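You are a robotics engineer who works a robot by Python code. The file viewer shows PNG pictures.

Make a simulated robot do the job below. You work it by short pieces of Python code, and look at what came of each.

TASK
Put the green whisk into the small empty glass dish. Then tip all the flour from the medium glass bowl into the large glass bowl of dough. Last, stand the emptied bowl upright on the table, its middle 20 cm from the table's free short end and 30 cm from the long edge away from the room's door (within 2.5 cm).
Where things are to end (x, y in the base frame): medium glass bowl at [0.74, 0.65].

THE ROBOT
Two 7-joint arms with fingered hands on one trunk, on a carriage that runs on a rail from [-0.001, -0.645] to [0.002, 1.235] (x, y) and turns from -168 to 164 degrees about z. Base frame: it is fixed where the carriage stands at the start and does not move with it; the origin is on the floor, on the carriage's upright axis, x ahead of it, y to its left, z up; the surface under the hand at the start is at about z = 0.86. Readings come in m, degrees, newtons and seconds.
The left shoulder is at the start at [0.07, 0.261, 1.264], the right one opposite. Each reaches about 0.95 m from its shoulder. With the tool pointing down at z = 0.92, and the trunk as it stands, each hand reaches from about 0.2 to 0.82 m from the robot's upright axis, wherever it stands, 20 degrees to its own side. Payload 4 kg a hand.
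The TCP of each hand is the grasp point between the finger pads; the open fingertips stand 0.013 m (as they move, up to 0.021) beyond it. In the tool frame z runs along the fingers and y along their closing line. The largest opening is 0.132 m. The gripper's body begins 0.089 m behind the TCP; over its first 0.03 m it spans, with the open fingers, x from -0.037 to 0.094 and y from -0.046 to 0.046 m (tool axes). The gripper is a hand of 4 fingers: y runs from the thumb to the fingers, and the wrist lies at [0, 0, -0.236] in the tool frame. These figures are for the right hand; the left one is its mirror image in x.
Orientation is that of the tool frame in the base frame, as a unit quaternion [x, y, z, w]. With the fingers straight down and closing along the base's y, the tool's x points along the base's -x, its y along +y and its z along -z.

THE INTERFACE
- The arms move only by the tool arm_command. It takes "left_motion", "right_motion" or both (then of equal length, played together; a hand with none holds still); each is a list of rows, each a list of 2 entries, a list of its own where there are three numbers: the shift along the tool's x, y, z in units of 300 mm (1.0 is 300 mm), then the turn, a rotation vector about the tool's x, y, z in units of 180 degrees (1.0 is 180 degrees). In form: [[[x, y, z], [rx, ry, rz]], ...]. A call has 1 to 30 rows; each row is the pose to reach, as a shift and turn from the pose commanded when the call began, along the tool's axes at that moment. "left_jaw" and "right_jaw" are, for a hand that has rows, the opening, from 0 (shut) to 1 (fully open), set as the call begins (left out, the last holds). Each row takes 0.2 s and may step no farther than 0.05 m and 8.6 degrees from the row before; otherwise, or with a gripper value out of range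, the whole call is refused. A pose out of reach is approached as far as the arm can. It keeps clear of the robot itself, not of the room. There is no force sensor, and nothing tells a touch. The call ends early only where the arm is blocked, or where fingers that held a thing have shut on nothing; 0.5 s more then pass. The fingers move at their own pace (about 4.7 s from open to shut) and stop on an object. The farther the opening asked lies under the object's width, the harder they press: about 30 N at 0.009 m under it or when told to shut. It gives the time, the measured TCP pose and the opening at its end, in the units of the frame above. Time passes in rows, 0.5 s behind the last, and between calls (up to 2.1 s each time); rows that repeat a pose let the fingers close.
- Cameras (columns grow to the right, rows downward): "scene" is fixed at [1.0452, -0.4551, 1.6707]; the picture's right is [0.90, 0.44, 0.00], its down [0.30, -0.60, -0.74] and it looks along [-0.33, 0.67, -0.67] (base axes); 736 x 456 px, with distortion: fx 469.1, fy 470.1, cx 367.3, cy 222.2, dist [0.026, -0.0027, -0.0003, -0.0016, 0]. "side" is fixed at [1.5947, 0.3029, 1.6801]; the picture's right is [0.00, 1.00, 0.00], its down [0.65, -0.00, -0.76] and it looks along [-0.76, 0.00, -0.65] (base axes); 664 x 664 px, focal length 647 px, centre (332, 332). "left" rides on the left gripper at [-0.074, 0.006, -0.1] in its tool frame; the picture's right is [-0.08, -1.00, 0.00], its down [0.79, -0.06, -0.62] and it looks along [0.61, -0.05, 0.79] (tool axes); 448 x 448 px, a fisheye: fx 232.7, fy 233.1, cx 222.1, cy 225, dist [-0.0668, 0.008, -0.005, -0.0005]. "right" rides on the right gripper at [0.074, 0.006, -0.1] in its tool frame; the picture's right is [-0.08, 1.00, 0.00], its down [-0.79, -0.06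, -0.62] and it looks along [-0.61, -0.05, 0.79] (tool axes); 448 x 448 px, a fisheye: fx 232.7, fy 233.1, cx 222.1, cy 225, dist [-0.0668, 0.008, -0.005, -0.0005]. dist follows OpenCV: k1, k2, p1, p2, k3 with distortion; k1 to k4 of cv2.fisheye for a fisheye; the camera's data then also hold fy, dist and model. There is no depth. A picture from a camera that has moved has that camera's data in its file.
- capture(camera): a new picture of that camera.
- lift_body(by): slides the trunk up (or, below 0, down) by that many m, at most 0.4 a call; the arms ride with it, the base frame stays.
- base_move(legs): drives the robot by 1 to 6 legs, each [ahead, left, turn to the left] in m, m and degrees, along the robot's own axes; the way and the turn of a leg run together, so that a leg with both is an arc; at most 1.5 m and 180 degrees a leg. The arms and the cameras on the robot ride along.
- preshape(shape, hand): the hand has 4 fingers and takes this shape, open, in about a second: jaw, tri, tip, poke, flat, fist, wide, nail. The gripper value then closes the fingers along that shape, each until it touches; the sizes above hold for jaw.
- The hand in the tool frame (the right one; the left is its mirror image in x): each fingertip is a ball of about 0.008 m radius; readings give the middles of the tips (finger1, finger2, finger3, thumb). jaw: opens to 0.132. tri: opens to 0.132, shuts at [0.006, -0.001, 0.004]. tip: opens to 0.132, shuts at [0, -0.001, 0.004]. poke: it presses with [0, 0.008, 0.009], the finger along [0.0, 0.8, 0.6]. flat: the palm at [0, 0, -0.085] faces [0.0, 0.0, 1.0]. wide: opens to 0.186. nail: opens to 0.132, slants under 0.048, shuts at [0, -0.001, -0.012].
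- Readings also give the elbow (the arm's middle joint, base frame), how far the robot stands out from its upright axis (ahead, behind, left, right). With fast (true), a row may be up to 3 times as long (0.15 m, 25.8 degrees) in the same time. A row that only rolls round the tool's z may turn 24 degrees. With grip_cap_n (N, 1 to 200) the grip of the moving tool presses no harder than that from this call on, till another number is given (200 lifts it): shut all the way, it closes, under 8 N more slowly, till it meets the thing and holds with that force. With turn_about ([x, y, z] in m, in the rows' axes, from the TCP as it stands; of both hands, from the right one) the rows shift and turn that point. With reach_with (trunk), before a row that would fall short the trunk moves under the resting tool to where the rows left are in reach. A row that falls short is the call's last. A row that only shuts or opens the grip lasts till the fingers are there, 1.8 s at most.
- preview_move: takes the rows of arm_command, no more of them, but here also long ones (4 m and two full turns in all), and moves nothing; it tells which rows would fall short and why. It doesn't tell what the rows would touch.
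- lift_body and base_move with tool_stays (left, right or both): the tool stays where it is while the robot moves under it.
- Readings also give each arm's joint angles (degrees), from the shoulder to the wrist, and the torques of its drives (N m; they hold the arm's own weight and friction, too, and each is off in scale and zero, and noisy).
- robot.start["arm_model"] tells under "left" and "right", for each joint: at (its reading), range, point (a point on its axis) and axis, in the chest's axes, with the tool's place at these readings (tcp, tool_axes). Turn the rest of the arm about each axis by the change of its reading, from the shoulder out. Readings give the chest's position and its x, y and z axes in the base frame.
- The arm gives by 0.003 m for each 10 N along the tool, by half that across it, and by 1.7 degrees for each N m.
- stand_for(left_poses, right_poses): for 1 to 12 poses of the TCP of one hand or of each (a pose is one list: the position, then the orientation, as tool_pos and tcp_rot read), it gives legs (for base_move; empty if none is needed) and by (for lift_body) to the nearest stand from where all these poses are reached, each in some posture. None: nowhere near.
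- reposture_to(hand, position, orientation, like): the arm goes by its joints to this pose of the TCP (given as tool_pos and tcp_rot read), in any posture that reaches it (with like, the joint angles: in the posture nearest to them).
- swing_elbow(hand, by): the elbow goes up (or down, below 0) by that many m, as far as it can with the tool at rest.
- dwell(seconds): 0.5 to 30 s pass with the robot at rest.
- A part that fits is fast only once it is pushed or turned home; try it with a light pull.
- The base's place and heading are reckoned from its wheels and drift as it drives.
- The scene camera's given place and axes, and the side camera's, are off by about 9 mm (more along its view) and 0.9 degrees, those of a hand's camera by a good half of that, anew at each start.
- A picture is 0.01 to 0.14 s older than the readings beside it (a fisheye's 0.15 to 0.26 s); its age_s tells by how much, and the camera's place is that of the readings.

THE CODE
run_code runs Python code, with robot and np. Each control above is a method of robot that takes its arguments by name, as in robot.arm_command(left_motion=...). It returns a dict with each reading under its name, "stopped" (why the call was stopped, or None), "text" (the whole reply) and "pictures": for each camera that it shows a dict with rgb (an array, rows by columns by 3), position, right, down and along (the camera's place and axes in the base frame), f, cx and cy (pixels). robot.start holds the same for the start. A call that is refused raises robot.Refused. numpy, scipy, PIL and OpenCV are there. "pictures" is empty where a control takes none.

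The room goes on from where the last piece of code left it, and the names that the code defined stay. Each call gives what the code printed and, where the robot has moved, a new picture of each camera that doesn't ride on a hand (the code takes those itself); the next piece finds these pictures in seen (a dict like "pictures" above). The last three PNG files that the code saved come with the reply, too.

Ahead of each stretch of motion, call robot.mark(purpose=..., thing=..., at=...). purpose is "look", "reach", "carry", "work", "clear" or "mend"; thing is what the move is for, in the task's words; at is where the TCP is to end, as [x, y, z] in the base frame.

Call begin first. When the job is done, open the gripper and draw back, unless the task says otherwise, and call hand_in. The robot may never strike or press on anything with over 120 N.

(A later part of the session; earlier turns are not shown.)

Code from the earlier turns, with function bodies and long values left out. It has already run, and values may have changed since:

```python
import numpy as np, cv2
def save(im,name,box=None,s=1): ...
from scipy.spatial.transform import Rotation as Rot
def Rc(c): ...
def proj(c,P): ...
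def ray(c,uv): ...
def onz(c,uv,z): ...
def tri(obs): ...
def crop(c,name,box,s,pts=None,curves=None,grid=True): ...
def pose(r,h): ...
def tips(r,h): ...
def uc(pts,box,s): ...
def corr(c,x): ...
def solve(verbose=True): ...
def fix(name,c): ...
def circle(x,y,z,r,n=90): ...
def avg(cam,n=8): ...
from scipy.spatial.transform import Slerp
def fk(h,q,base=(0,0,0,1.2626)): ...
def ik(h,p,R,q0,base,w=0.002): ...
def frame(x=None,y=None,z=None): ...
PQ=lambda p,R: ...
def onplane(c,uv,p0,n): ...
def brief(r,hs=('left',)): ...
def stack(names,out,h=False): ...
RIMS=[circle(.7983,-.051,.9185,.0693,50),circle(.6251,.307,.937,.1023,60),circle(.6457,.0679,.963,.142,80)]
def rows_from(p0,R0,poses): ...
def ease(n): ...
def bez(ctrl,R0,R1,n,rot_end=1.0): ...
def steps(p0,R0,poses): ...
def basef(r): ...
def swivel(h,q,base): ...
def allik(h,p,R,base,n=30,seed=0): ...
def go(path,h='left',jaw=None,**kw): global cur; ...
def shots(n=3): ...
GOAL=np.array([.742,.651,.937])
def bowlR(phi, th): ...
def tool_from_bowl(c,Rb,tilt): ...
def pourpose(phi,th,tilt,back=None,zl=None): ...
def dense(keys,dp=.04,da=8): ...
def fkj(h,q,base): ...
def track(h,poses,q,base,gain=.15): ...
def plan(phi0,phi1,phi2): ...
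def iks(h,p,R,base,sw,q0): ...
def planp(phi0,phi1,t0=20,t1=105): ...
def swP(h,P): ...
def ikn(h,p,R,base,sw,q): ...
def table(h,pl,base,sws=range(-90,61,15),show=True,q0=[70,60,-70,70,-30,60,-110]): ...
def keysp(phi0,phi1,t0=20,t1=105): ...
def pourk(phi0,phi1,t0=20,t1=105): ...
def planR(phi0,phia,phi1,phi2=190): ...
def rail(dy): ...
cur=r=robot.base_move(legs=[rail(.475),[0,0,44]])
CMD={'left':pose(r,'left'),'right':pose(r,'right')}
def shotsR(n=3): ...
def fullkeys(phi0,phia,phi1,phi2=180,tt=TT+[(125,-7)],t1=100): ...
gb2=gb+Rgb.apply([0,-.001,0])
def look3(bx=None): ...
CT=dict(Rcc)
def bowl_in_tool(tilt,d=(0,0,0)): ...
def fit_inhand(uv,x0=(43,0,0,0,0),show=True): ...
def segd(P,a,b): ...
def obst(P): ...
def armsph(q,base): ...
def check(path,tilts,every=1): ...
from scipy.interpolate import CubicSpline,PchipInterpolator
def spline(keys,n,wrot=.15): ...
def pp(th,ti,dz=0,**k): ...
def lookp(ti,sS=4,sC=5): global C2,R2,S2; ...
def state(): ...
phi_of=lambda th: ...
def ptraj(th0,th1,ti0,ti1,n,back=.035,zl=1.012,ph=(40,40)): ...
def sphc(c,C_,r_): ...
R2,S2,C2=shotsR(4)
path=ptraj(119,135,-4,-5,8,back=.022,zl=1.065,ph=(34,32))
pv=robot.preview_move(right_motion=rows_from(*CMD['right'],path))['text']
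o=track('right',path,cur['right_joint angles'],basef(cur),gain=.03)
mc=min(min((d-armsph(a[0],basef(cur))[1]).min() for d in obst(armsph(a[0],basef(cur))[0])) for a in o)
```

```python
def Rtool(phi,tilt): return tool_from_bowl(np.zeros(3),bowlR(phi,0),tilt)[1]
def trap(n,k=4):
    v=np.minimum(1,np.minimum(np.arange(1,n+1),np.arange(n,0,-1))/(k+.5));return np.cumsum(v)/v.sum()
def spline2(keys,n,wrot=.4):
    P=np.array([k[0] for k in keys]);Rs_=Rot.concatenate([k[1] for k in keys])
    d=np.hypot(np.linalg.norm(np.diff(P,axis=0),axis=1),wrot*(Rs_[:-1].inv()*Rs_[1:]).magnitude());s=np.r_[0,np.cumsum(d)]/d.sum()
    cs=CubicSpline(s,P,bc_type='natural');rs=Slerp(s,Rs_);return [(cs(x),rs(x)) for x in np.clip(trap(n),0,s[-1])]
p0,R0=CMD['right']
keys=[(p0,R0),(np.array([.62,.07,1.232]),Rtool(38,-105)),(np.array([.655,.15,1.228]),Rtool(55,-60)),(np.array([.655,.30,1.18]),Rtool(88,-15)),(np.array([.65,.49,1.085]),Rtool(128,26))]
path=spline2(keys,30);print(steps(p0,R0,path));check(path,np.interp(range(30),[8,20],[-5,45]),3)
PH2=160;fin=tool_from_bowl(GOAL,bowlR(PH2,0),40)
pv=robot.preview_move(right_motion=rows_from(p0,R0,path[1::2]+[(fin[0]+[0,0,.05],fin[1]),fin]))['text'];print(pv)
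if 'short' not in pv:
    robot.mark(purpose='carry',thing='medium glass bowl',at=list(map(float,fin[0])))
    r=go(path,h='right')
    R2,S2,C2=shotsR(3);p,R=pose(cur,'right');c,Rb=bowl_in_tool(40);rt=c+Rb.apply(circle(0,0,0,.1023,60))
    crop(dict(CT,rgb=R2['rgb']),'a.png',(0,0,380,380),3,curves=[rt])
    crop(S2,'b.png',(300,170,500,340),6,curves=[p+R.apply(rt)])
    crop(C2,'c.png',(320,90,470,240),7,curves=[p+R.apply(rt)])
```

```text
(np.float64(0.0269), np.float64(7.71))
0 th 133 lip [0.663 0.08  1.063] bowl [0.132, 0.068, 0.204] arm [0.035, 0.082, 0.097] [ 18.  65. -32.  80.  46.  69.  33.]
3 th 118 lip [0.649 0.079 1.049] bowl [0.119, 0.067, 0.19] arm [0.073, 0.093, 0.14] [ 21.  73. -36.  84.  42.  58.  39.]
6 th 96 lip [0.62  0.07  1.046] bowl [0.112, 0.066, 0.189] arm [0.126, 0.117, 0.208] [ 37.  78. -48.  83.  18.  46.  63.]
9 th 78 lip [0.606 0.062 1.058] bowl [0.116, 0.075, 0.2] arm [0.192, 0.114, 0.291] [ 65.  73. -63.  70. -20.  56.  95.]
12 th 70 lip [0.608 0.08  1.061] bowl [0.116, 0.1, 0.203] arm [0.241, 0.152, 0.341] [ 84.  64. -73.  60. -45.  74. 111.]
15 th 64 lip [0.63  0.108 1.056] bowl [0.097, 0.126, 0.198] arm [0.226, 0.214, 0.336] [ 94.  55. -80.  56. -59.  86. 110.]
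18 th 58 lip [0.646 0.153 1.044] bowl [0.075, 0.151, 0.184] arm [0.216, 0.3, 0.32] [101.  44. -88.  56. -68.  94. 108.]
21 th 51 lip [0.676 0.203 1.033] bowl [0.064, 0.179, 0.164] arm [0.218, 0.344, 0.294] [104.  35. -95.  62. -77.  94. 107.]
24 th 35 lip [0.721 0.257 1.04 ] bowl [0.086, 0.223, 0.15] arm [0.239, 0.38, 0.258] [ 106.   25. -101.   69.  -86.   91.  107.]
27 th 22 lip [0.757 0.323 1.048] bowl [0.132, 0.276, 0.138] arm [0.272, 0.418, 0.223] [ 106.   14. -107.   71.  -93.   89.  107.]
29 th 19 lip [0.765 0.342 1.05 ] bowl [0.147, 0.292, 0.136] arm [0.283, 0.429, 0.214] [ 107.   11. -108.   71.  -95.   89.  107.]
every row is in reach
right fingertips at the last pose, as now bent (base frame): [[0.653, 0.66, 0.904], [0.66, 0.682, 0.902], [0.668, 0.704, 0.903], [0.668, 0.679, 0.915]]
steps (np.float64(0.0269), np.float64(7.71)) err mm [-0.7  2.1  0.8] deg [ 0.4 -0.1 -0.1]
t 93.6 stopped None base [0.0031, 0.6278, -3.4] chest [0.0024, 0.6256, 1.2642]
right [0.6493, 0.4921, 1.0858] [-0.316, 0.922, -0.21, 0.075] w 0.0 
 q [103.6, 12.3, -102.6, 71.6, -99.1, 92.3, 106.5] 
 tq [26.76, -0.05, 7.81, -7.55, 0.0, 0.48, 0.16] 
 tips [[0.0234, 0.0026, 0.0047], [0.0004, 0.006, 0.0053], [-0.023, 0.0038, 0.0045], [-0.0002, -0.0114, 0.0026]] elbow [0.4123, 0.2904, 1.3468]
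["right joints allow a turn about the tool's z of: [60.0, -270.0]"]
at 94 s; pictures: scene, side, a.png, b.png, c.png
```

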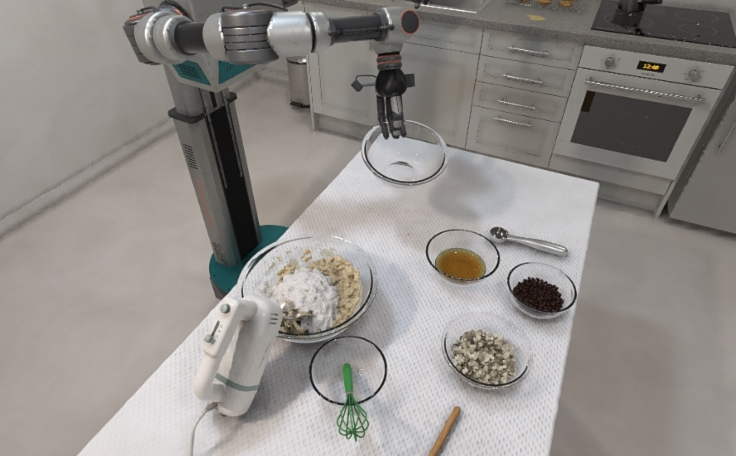

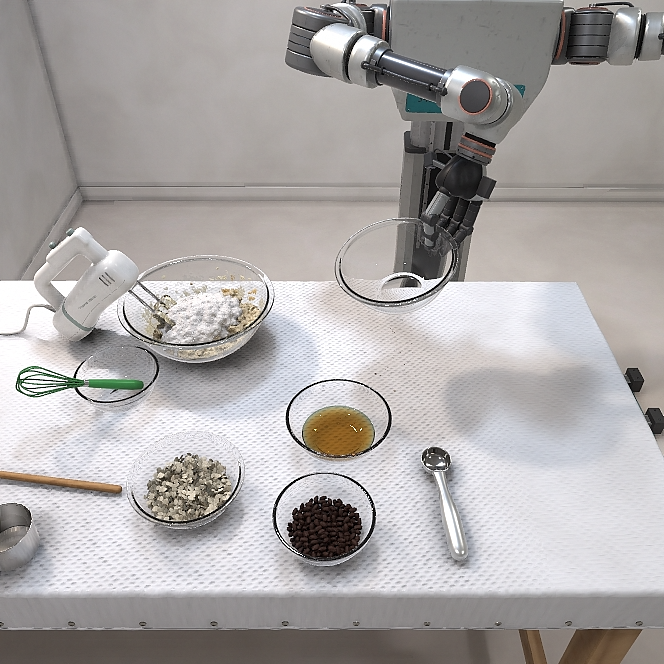

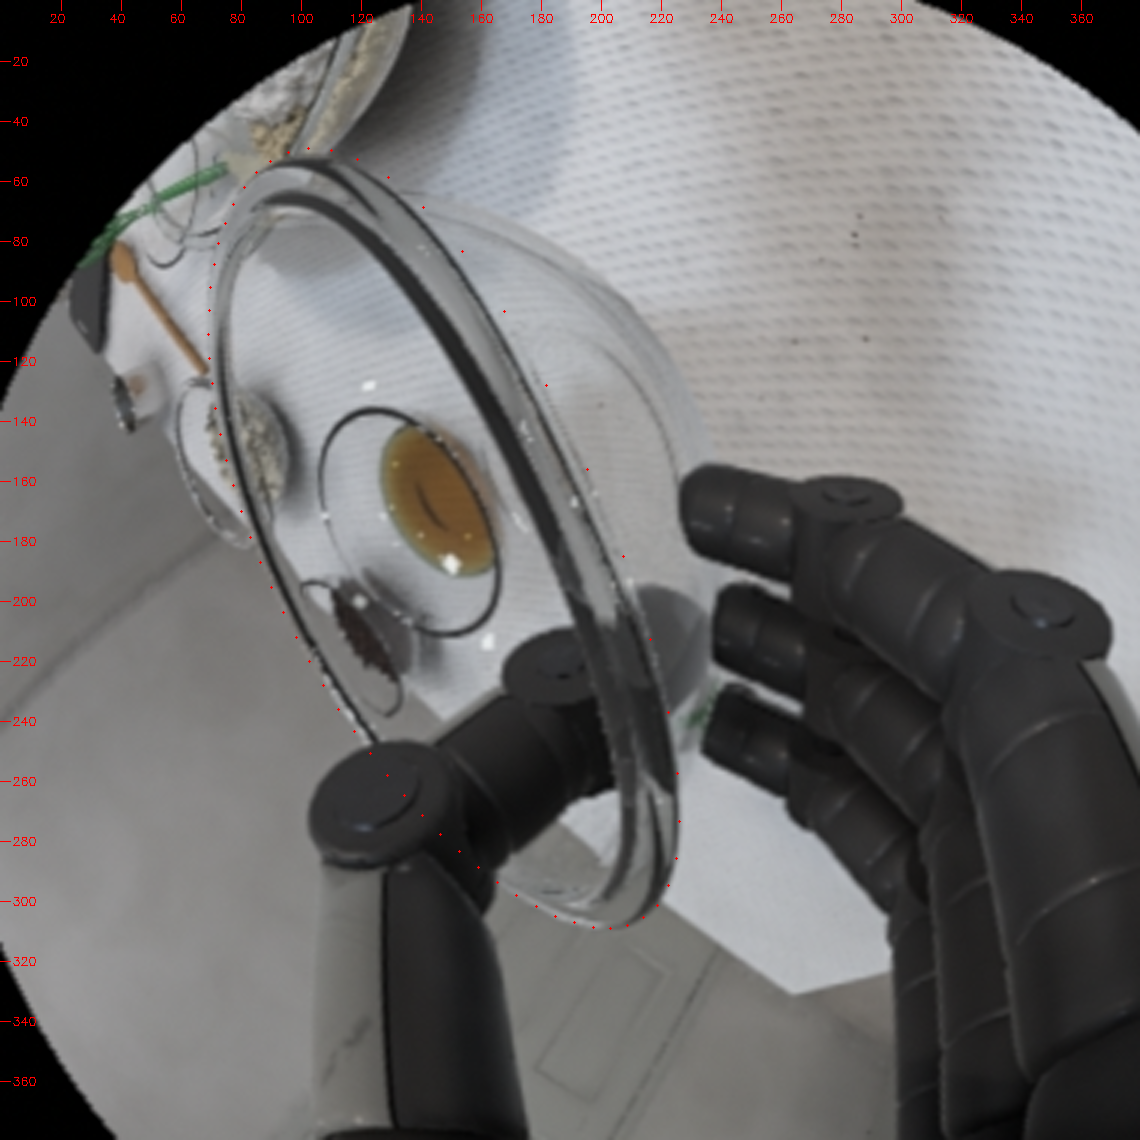

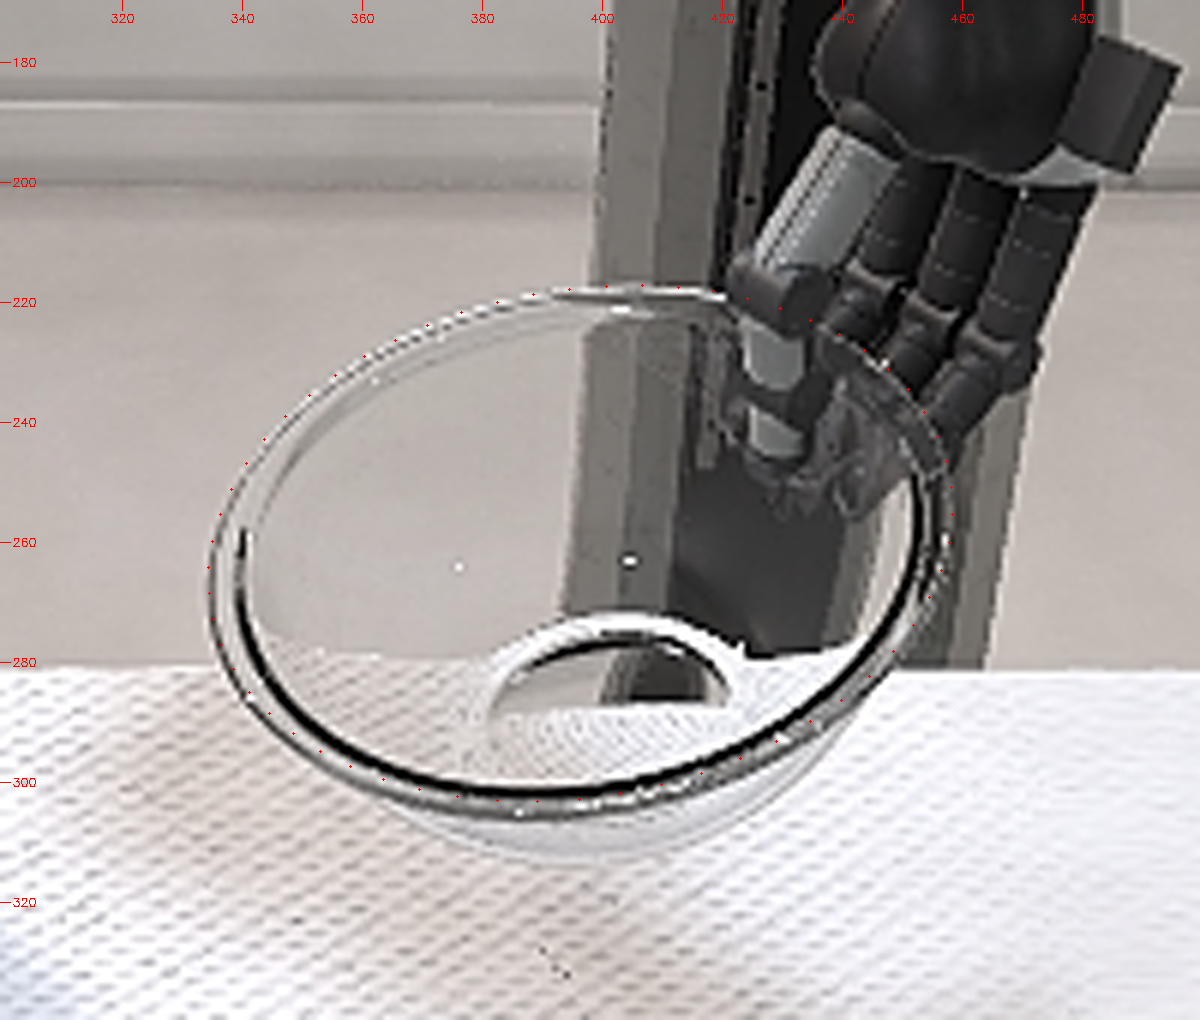

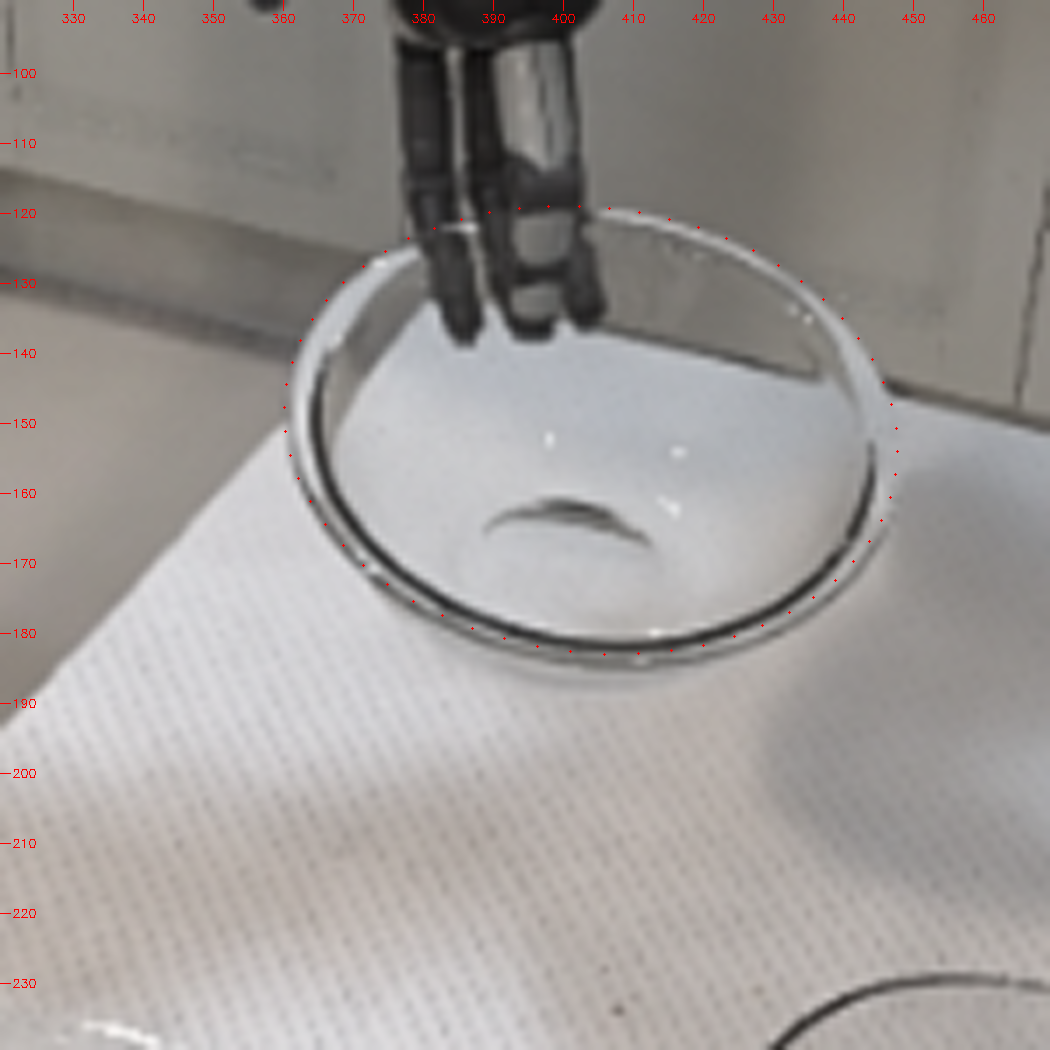

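```python
pf,Rf=tool_from_bowl(GOAL,bowlR(PH2,0),41.2);pf[2]=gb2[2]-.0003
p0,R0=CMD['right']
path=bez([p0,p0+[.005,.12,-.03],pf+[0,0,.09],pf+[0,0,.006]],R0,Rf,14,rot_end=.85)+[(pf+[0,0,.002],Rf),(pf,Rf)]
pv=robot.preview_move(right_motion=rows_from(p0,R0,path))['text'];print(pv,steps(p0,R0,path),np.round([p[2] for p,_ in path],3))
if 'short' not in pv:
    robot.mark(purpose='carry',thing='medium glass bowl',at=list(map(float,pf)))
    r=go(path,h='right')
    R2,S2,C2=shotsR(3);gc=[circle(*GOAL,.1023,60)]
    crop(dict(CT,rgb=R2['rgb']),'a.png',(0,0,380,380),3,curves=[rt])
    crop(S2,'b.png',(430,260,620,410),6,curves=gc)
    crop(C2,'c.png',(370,110,500,220),7,curves=gc)
```

```text
every row is in reach
right fingertips at the last pose, as now bent (base frame): [[0.653, 0.66, 0.906], [0.659, 0.682, 0.903], [0.669, 0.703, 0.904], [0.67, 0.678, 0.916]] (np.float64(0.0266), np.float64(3.99)) [1.082 1.077 1.07  1.061 1.05  1.036 1.021 1.004 0.986 0.968 0.951 0.936 0.924 0.916 0.912 0.91 ]
steps (np.float64(0.0266), np.float64(3.99)) err mm [-0.6  0.4  0.6] deg [-0.3  0.2  0. ]
t 99.6 stopped None base [0.0031, 0.6278, -3.4] chest [0.0023, 0.6255, 1.2633]
right [0.6602, 0.681, 0.9104] [-0.538, 0.766, -0.289, 0.199] w 0.0 
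 q [89.0, -13.9, -114.6, 59.3, -121.4, 73.0, 102.8] 
 tq [24.11, -1.62, 6.25, -7.32, -0.51, 0.35, 0.07] 
 tips [[0.0234, 0.0026, 0.0047], [0.0004, 0.006, 0.0053], [-0.023, 0.0038, 0.0045], [-0.0002, -0.0114, 0.0026]] elbow [0.4176, 0.458, 1.2461]
["right joints allow a turn about the tool's z of: [90.0, -280.0]"]
at 100 s; pictures: scene, side, a.png, b.png, c.png
```

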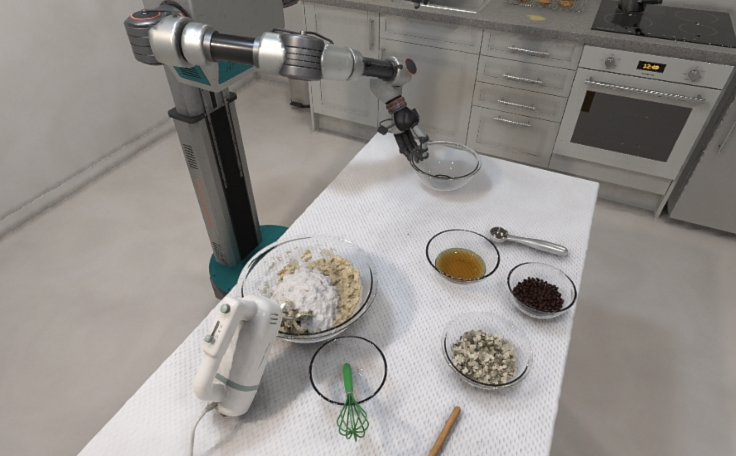

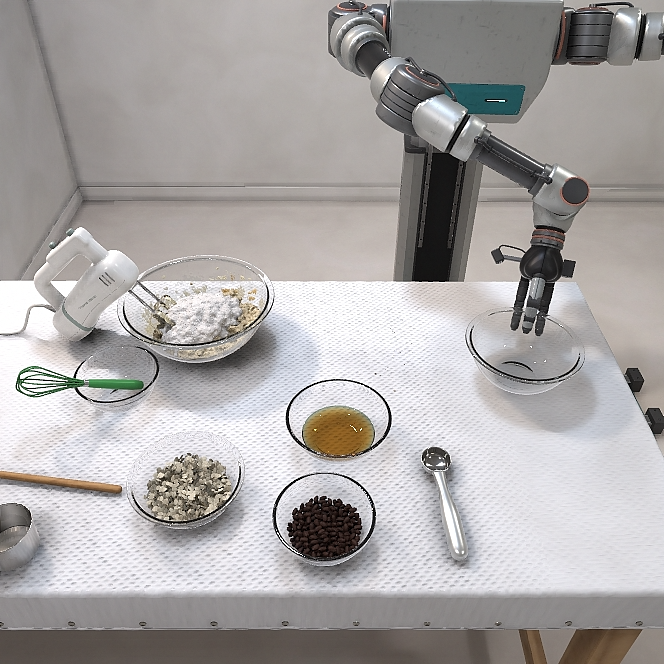

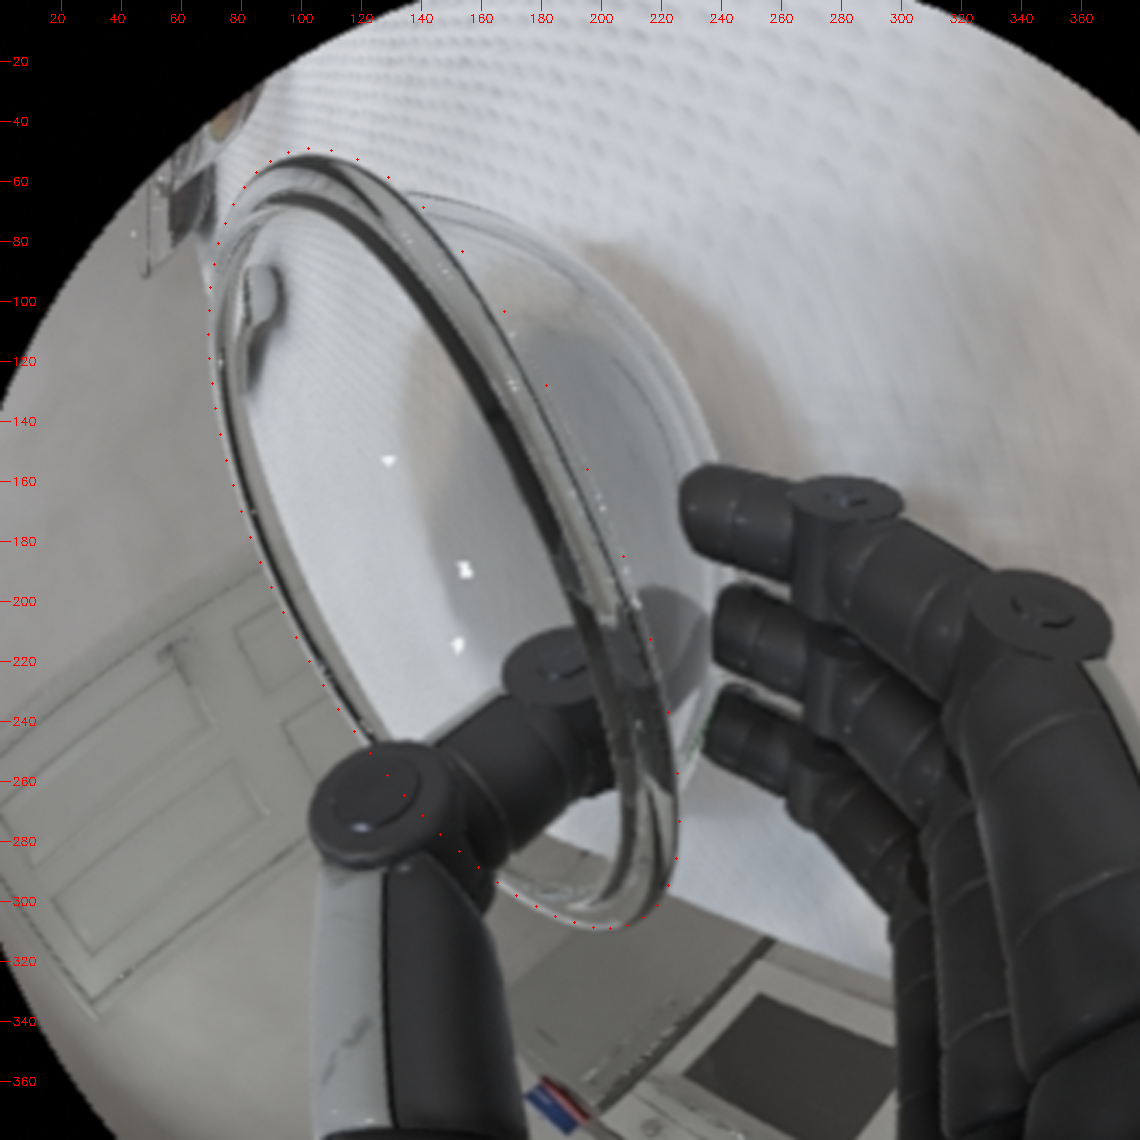

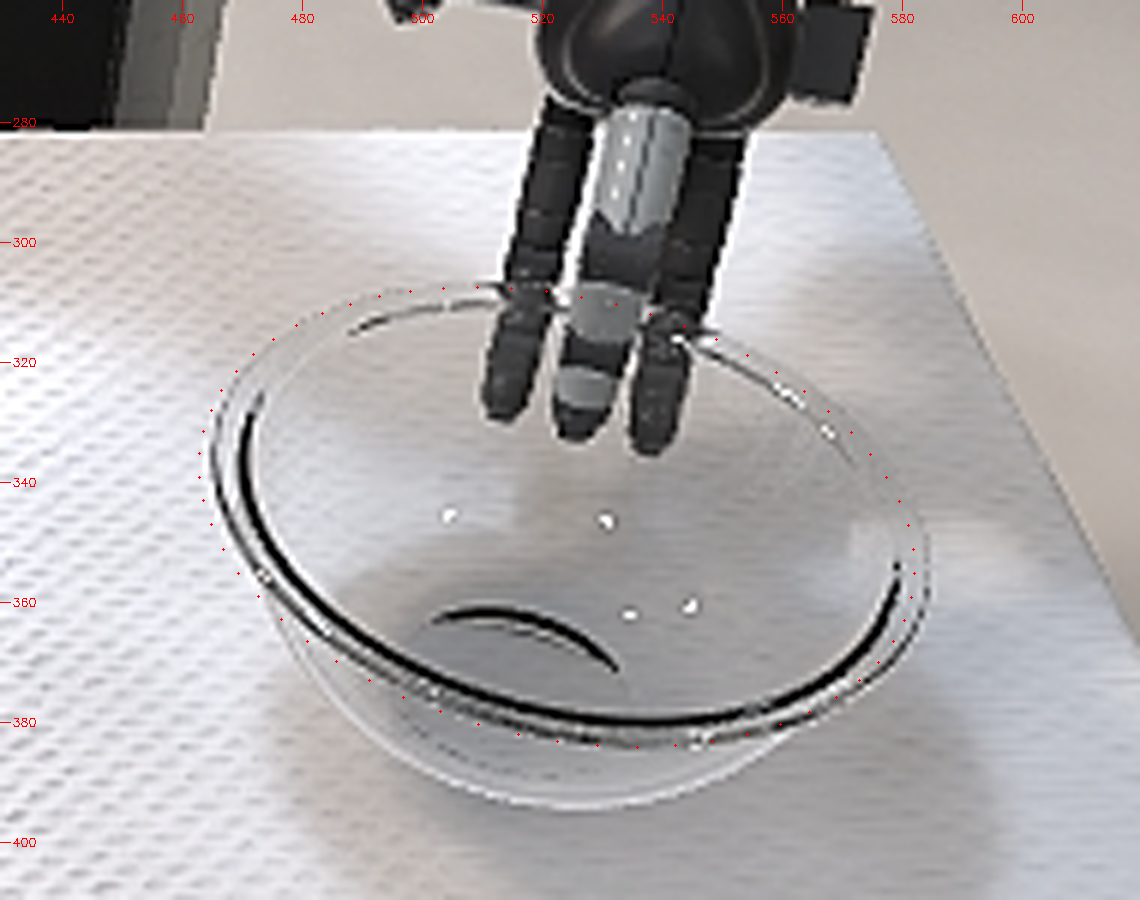

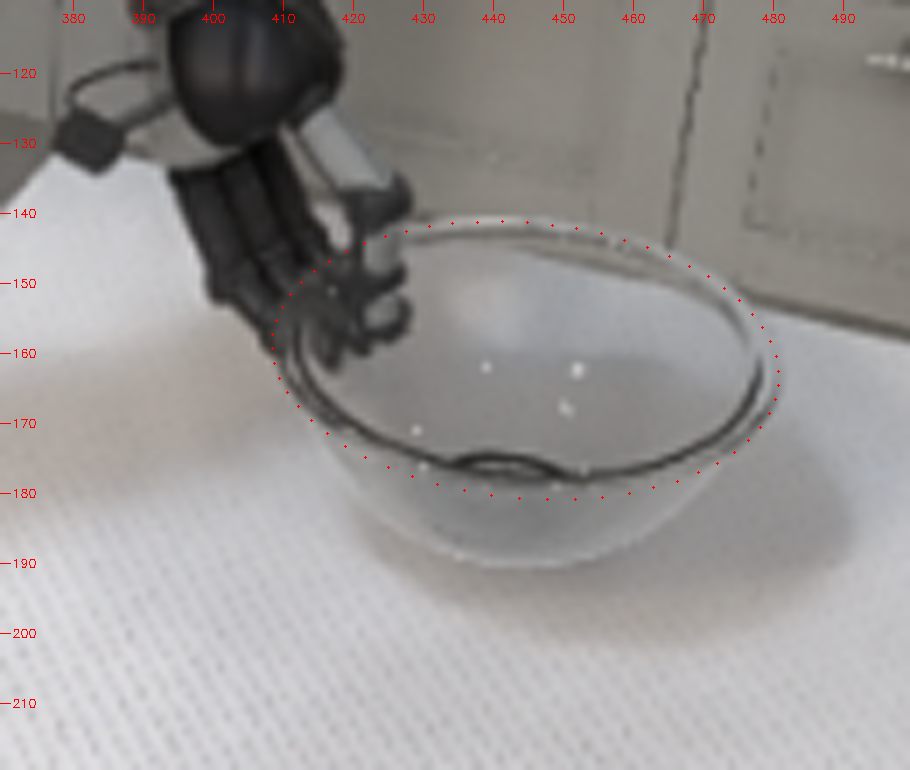

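```python
pf2=pf+[0,-.001,-.002]
robot.mark(purpose='carry',thing='medium glass bowl',at=list(map(float,pf2)))
r=go([(pf2,Rf)],h='right')
```

```text
steps (np.float64(0.0022), np.float64(0.0)) err mm [-1.6  3.2  1.7] deg [-0.2 -0.1 -0. ]
t 100.3 stopped None base [0.0031, 0.6278, -3.4] chest [0.0019, 0.6257, 1.2634]
right [0.6592, 0.6828, 0.9095] [-0.537, 0.766, -0.29, 0.201] w 0.0 
 q [88.9, -13.9, -114.7, 59.5, -121.7, 72.9, 103.1] 
 tq [22.65, -0.74, 5.21, -6.09, -0.27, 0.53, 0.13] 
 tips [[0.0234, 0.0026, 0.0047], [0.0004, 0.006, 0.0053], [-0.0236, 0.0036, 0.0051], [-0.0002, -0.0114, 0.0026]] elbow [0.4149, 0.4567, 1.2442]
["right joints allow a turn about the tool's z of: [90.0, -280.0]"]
at 100 s; pictures: scene, side
```

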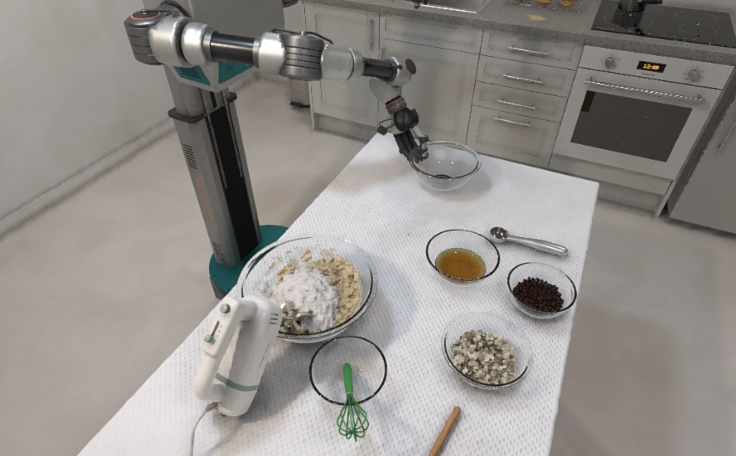

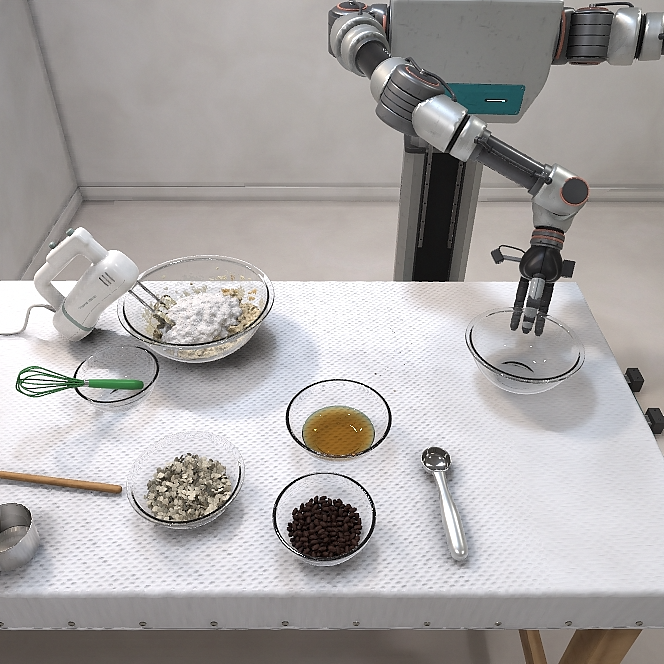

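```python
eo=np.array([np.cos(np.radians(PH2)),np.sin(np.radians(PH2)),0]);ad=eo*np.sin(np.radians(28))+np.array([0,0,np.cos(np.radians(28))])
end=np.array([.54,.66,1.13]);Re=Rtool(150,25)
robot.mark(purpose='clear',thing='medium glass bowl',at=list(map(float,end)))
r=go([(pf2,Rf)],h='right',jaw=.04/.132)
path=bez([pf2,pf2+ad*.09,pf2+ad*.16,end],Rf,Re,11)
pv=robot.preview_move(right_motion=rows_from(pf2,Rf,path))['text'];print(pv,steps(pf2,Rf,path))
if r['right_grip_width']>.03 and 'short' not in pv:
    r=go(path,h='right',jaw=.75)
R2,S2,C2=shotsR(4)
crop(S2,'a.png',(430,260,620,410),6,curves=gc)
crop(S2,'b.png',(0,215,340,430),4,curves=[RIMS[0],RIMS[2]])
crop(C2,'c.png',(180,120,520,456),3,curves=gc+[RIMS[0],RIMS[2]])
```

```text
steps (np.float64(0.0), np.float64(0.0)) err mm [-0.3  2.   0.8] deg [ 0.3  0.1 -0.1]
t 102.1 stopped None base [0.0031, 0.6278, -3.4] chest [0.0014, 0.6254, 1.2633]
right [0.6605, 0.6816, 0.9086] [-0.536, 0.768, -0.286, 0.202] w 0.0403 
 q [88.8, -13.6, -114.6, 59.3, -121.6, 72.4, 102.8] 
 tq [21.09, -1.12, 5.62, -6.3, 0.24, 0.22, 0.12] 
 tips [[0.0226, 0.0277, 0.0052], [-0.0003, 0.0282, 0.0054], [-0.0236, 0.0277, 0.0051], [-0.0004, -0.0304, 0.0042]] elbow [0.4187, 0.4568, 1.2416]
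["right joints allow a turn about the tool's z of: [90.0, -280.0]"]
every row is in reach
right fingertips at the last pose, as now bent (base frame): [[0.508, 0.653, 1.114], [0.519, 0.673, 1.114], [0.531, 0.693, 1.114], [0.565, 0.647, 1.14]] (np.float64(0.0296), np.float64(2.33))
steps (np.float64(0.0296), np.float64(2.33)) err mm [1.  0.7 2.4] deg [ 0.2 -0.1  0.3]
t 104.7 stopped None base [0.0031, 0.6278, -3.4] chest [0.0027, 0.6267, 1.2642]
right [0.541, 0.6607, 1.1324] [-0.49, 0.845, -0.186, 0.11] w 0.097 
 q [108.1, -1.4, -95.3, 81.0, -95.2, 94.8, 107.0] 
 tq [20.03, 1.0, 6.86, -7.31, 0.55, 0.33, 0.09] 
 tips [[0.0235, 0.057, 0.0058], [-0.0002, 0.0568, 0.0063], [-0.0232, 0.0574, 0.0052], [-0.0006, -0.0587, 0.0043]] elbow [0.4113, 0.3795, 1.3772]
["right joints allow a turn about the tool's z of: [70.0, -280.0]"]
at 105 s; pictures: scene, side, a.png, b.png, c.png
```

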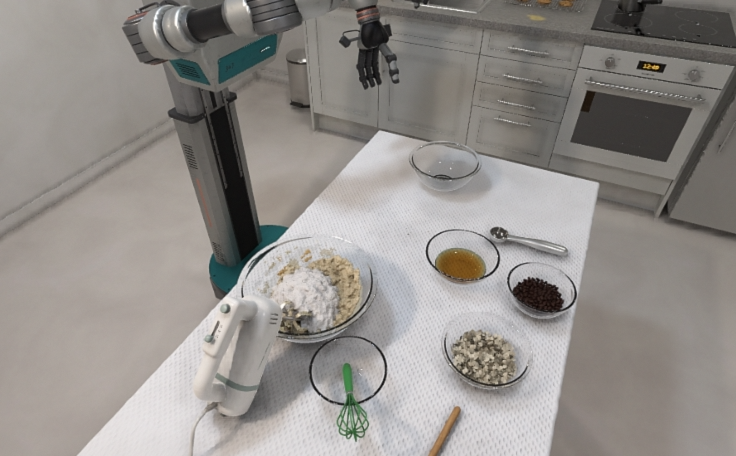

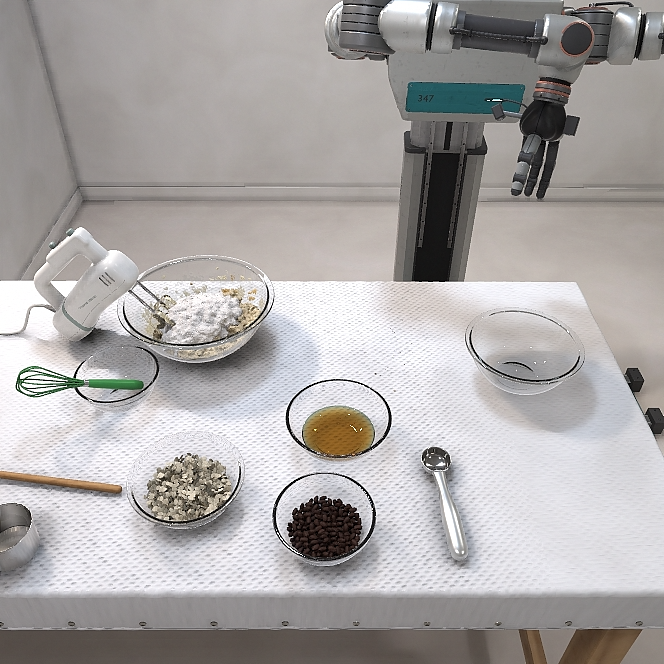

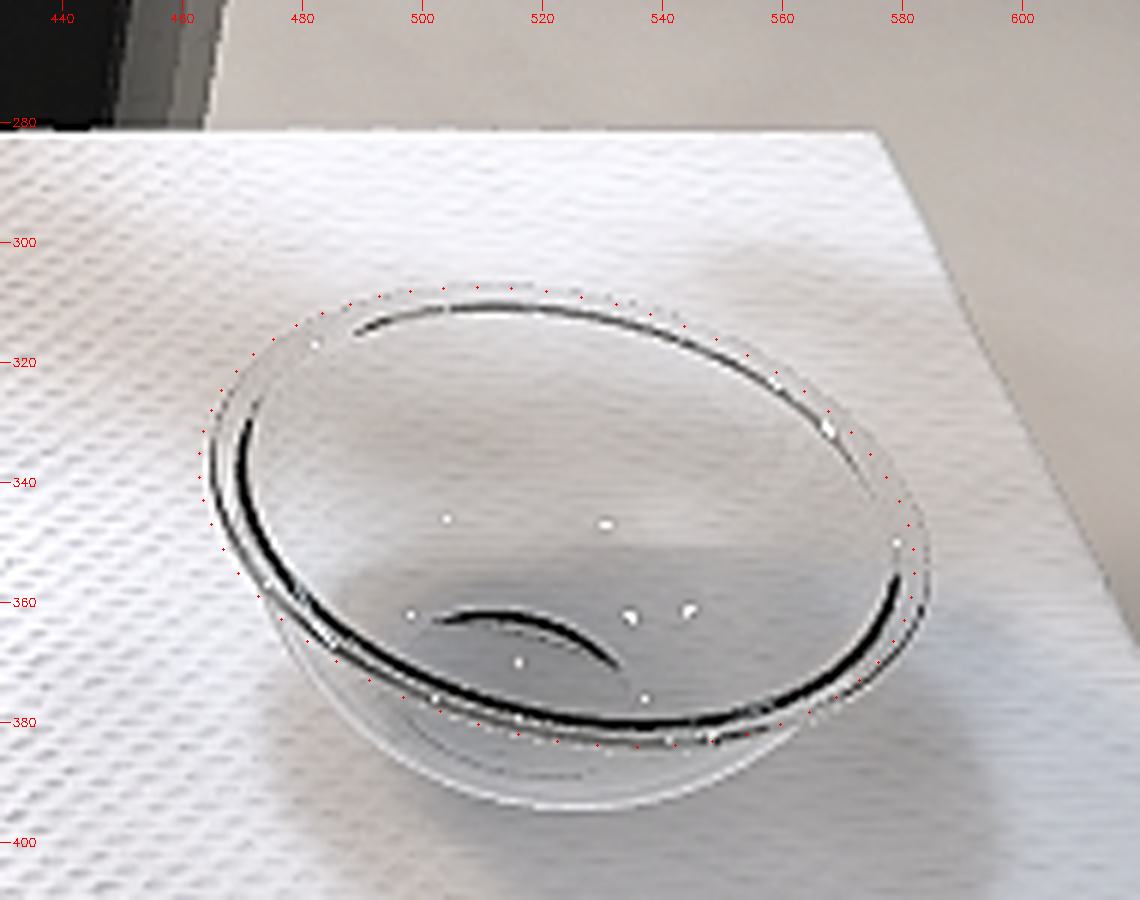

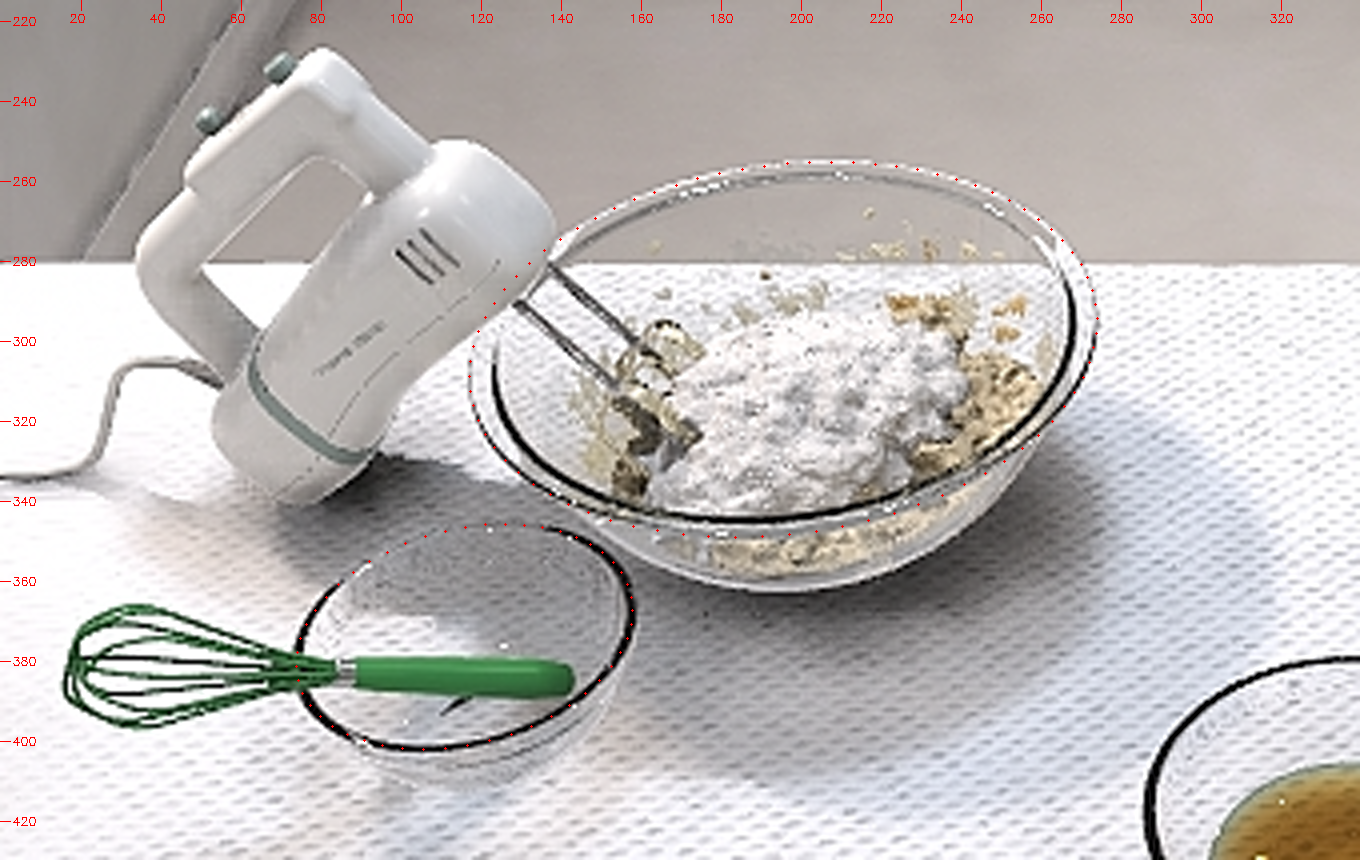

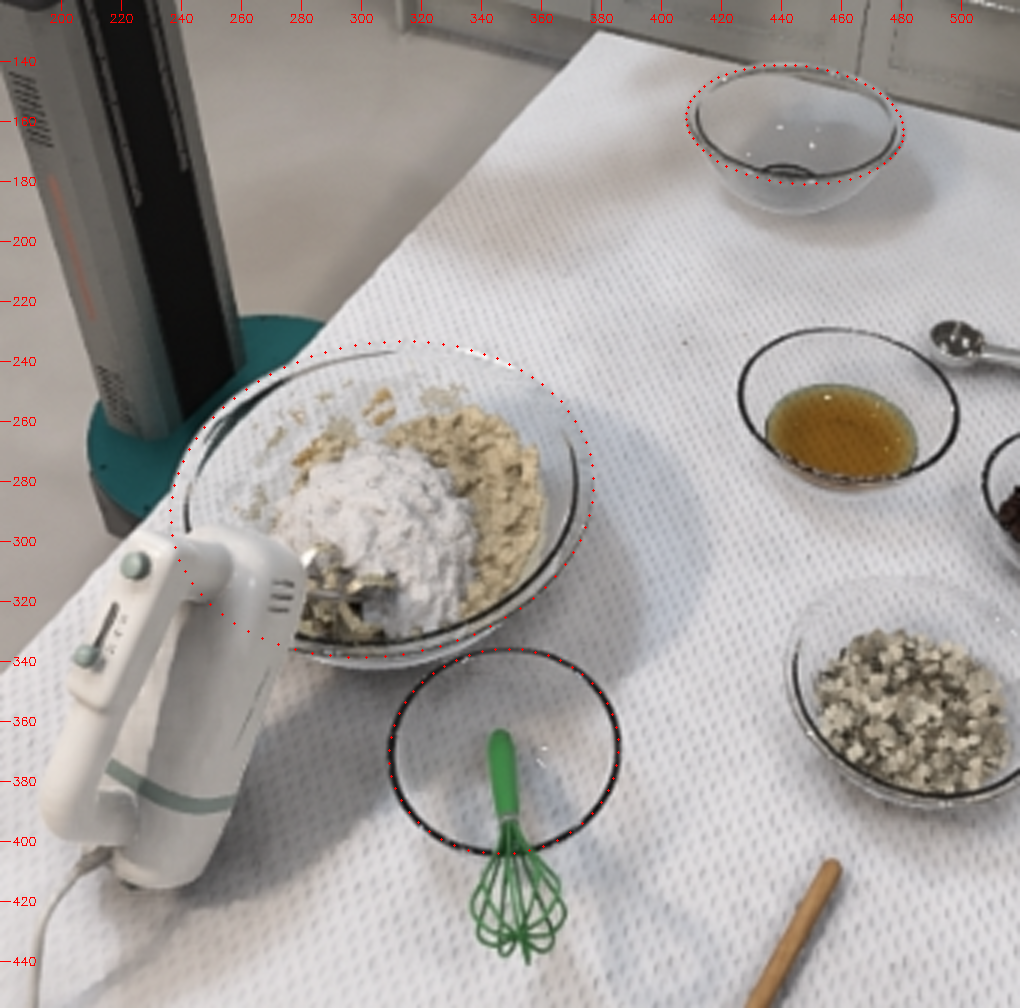

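Request:
hand_in()

```text
Handed in.
```

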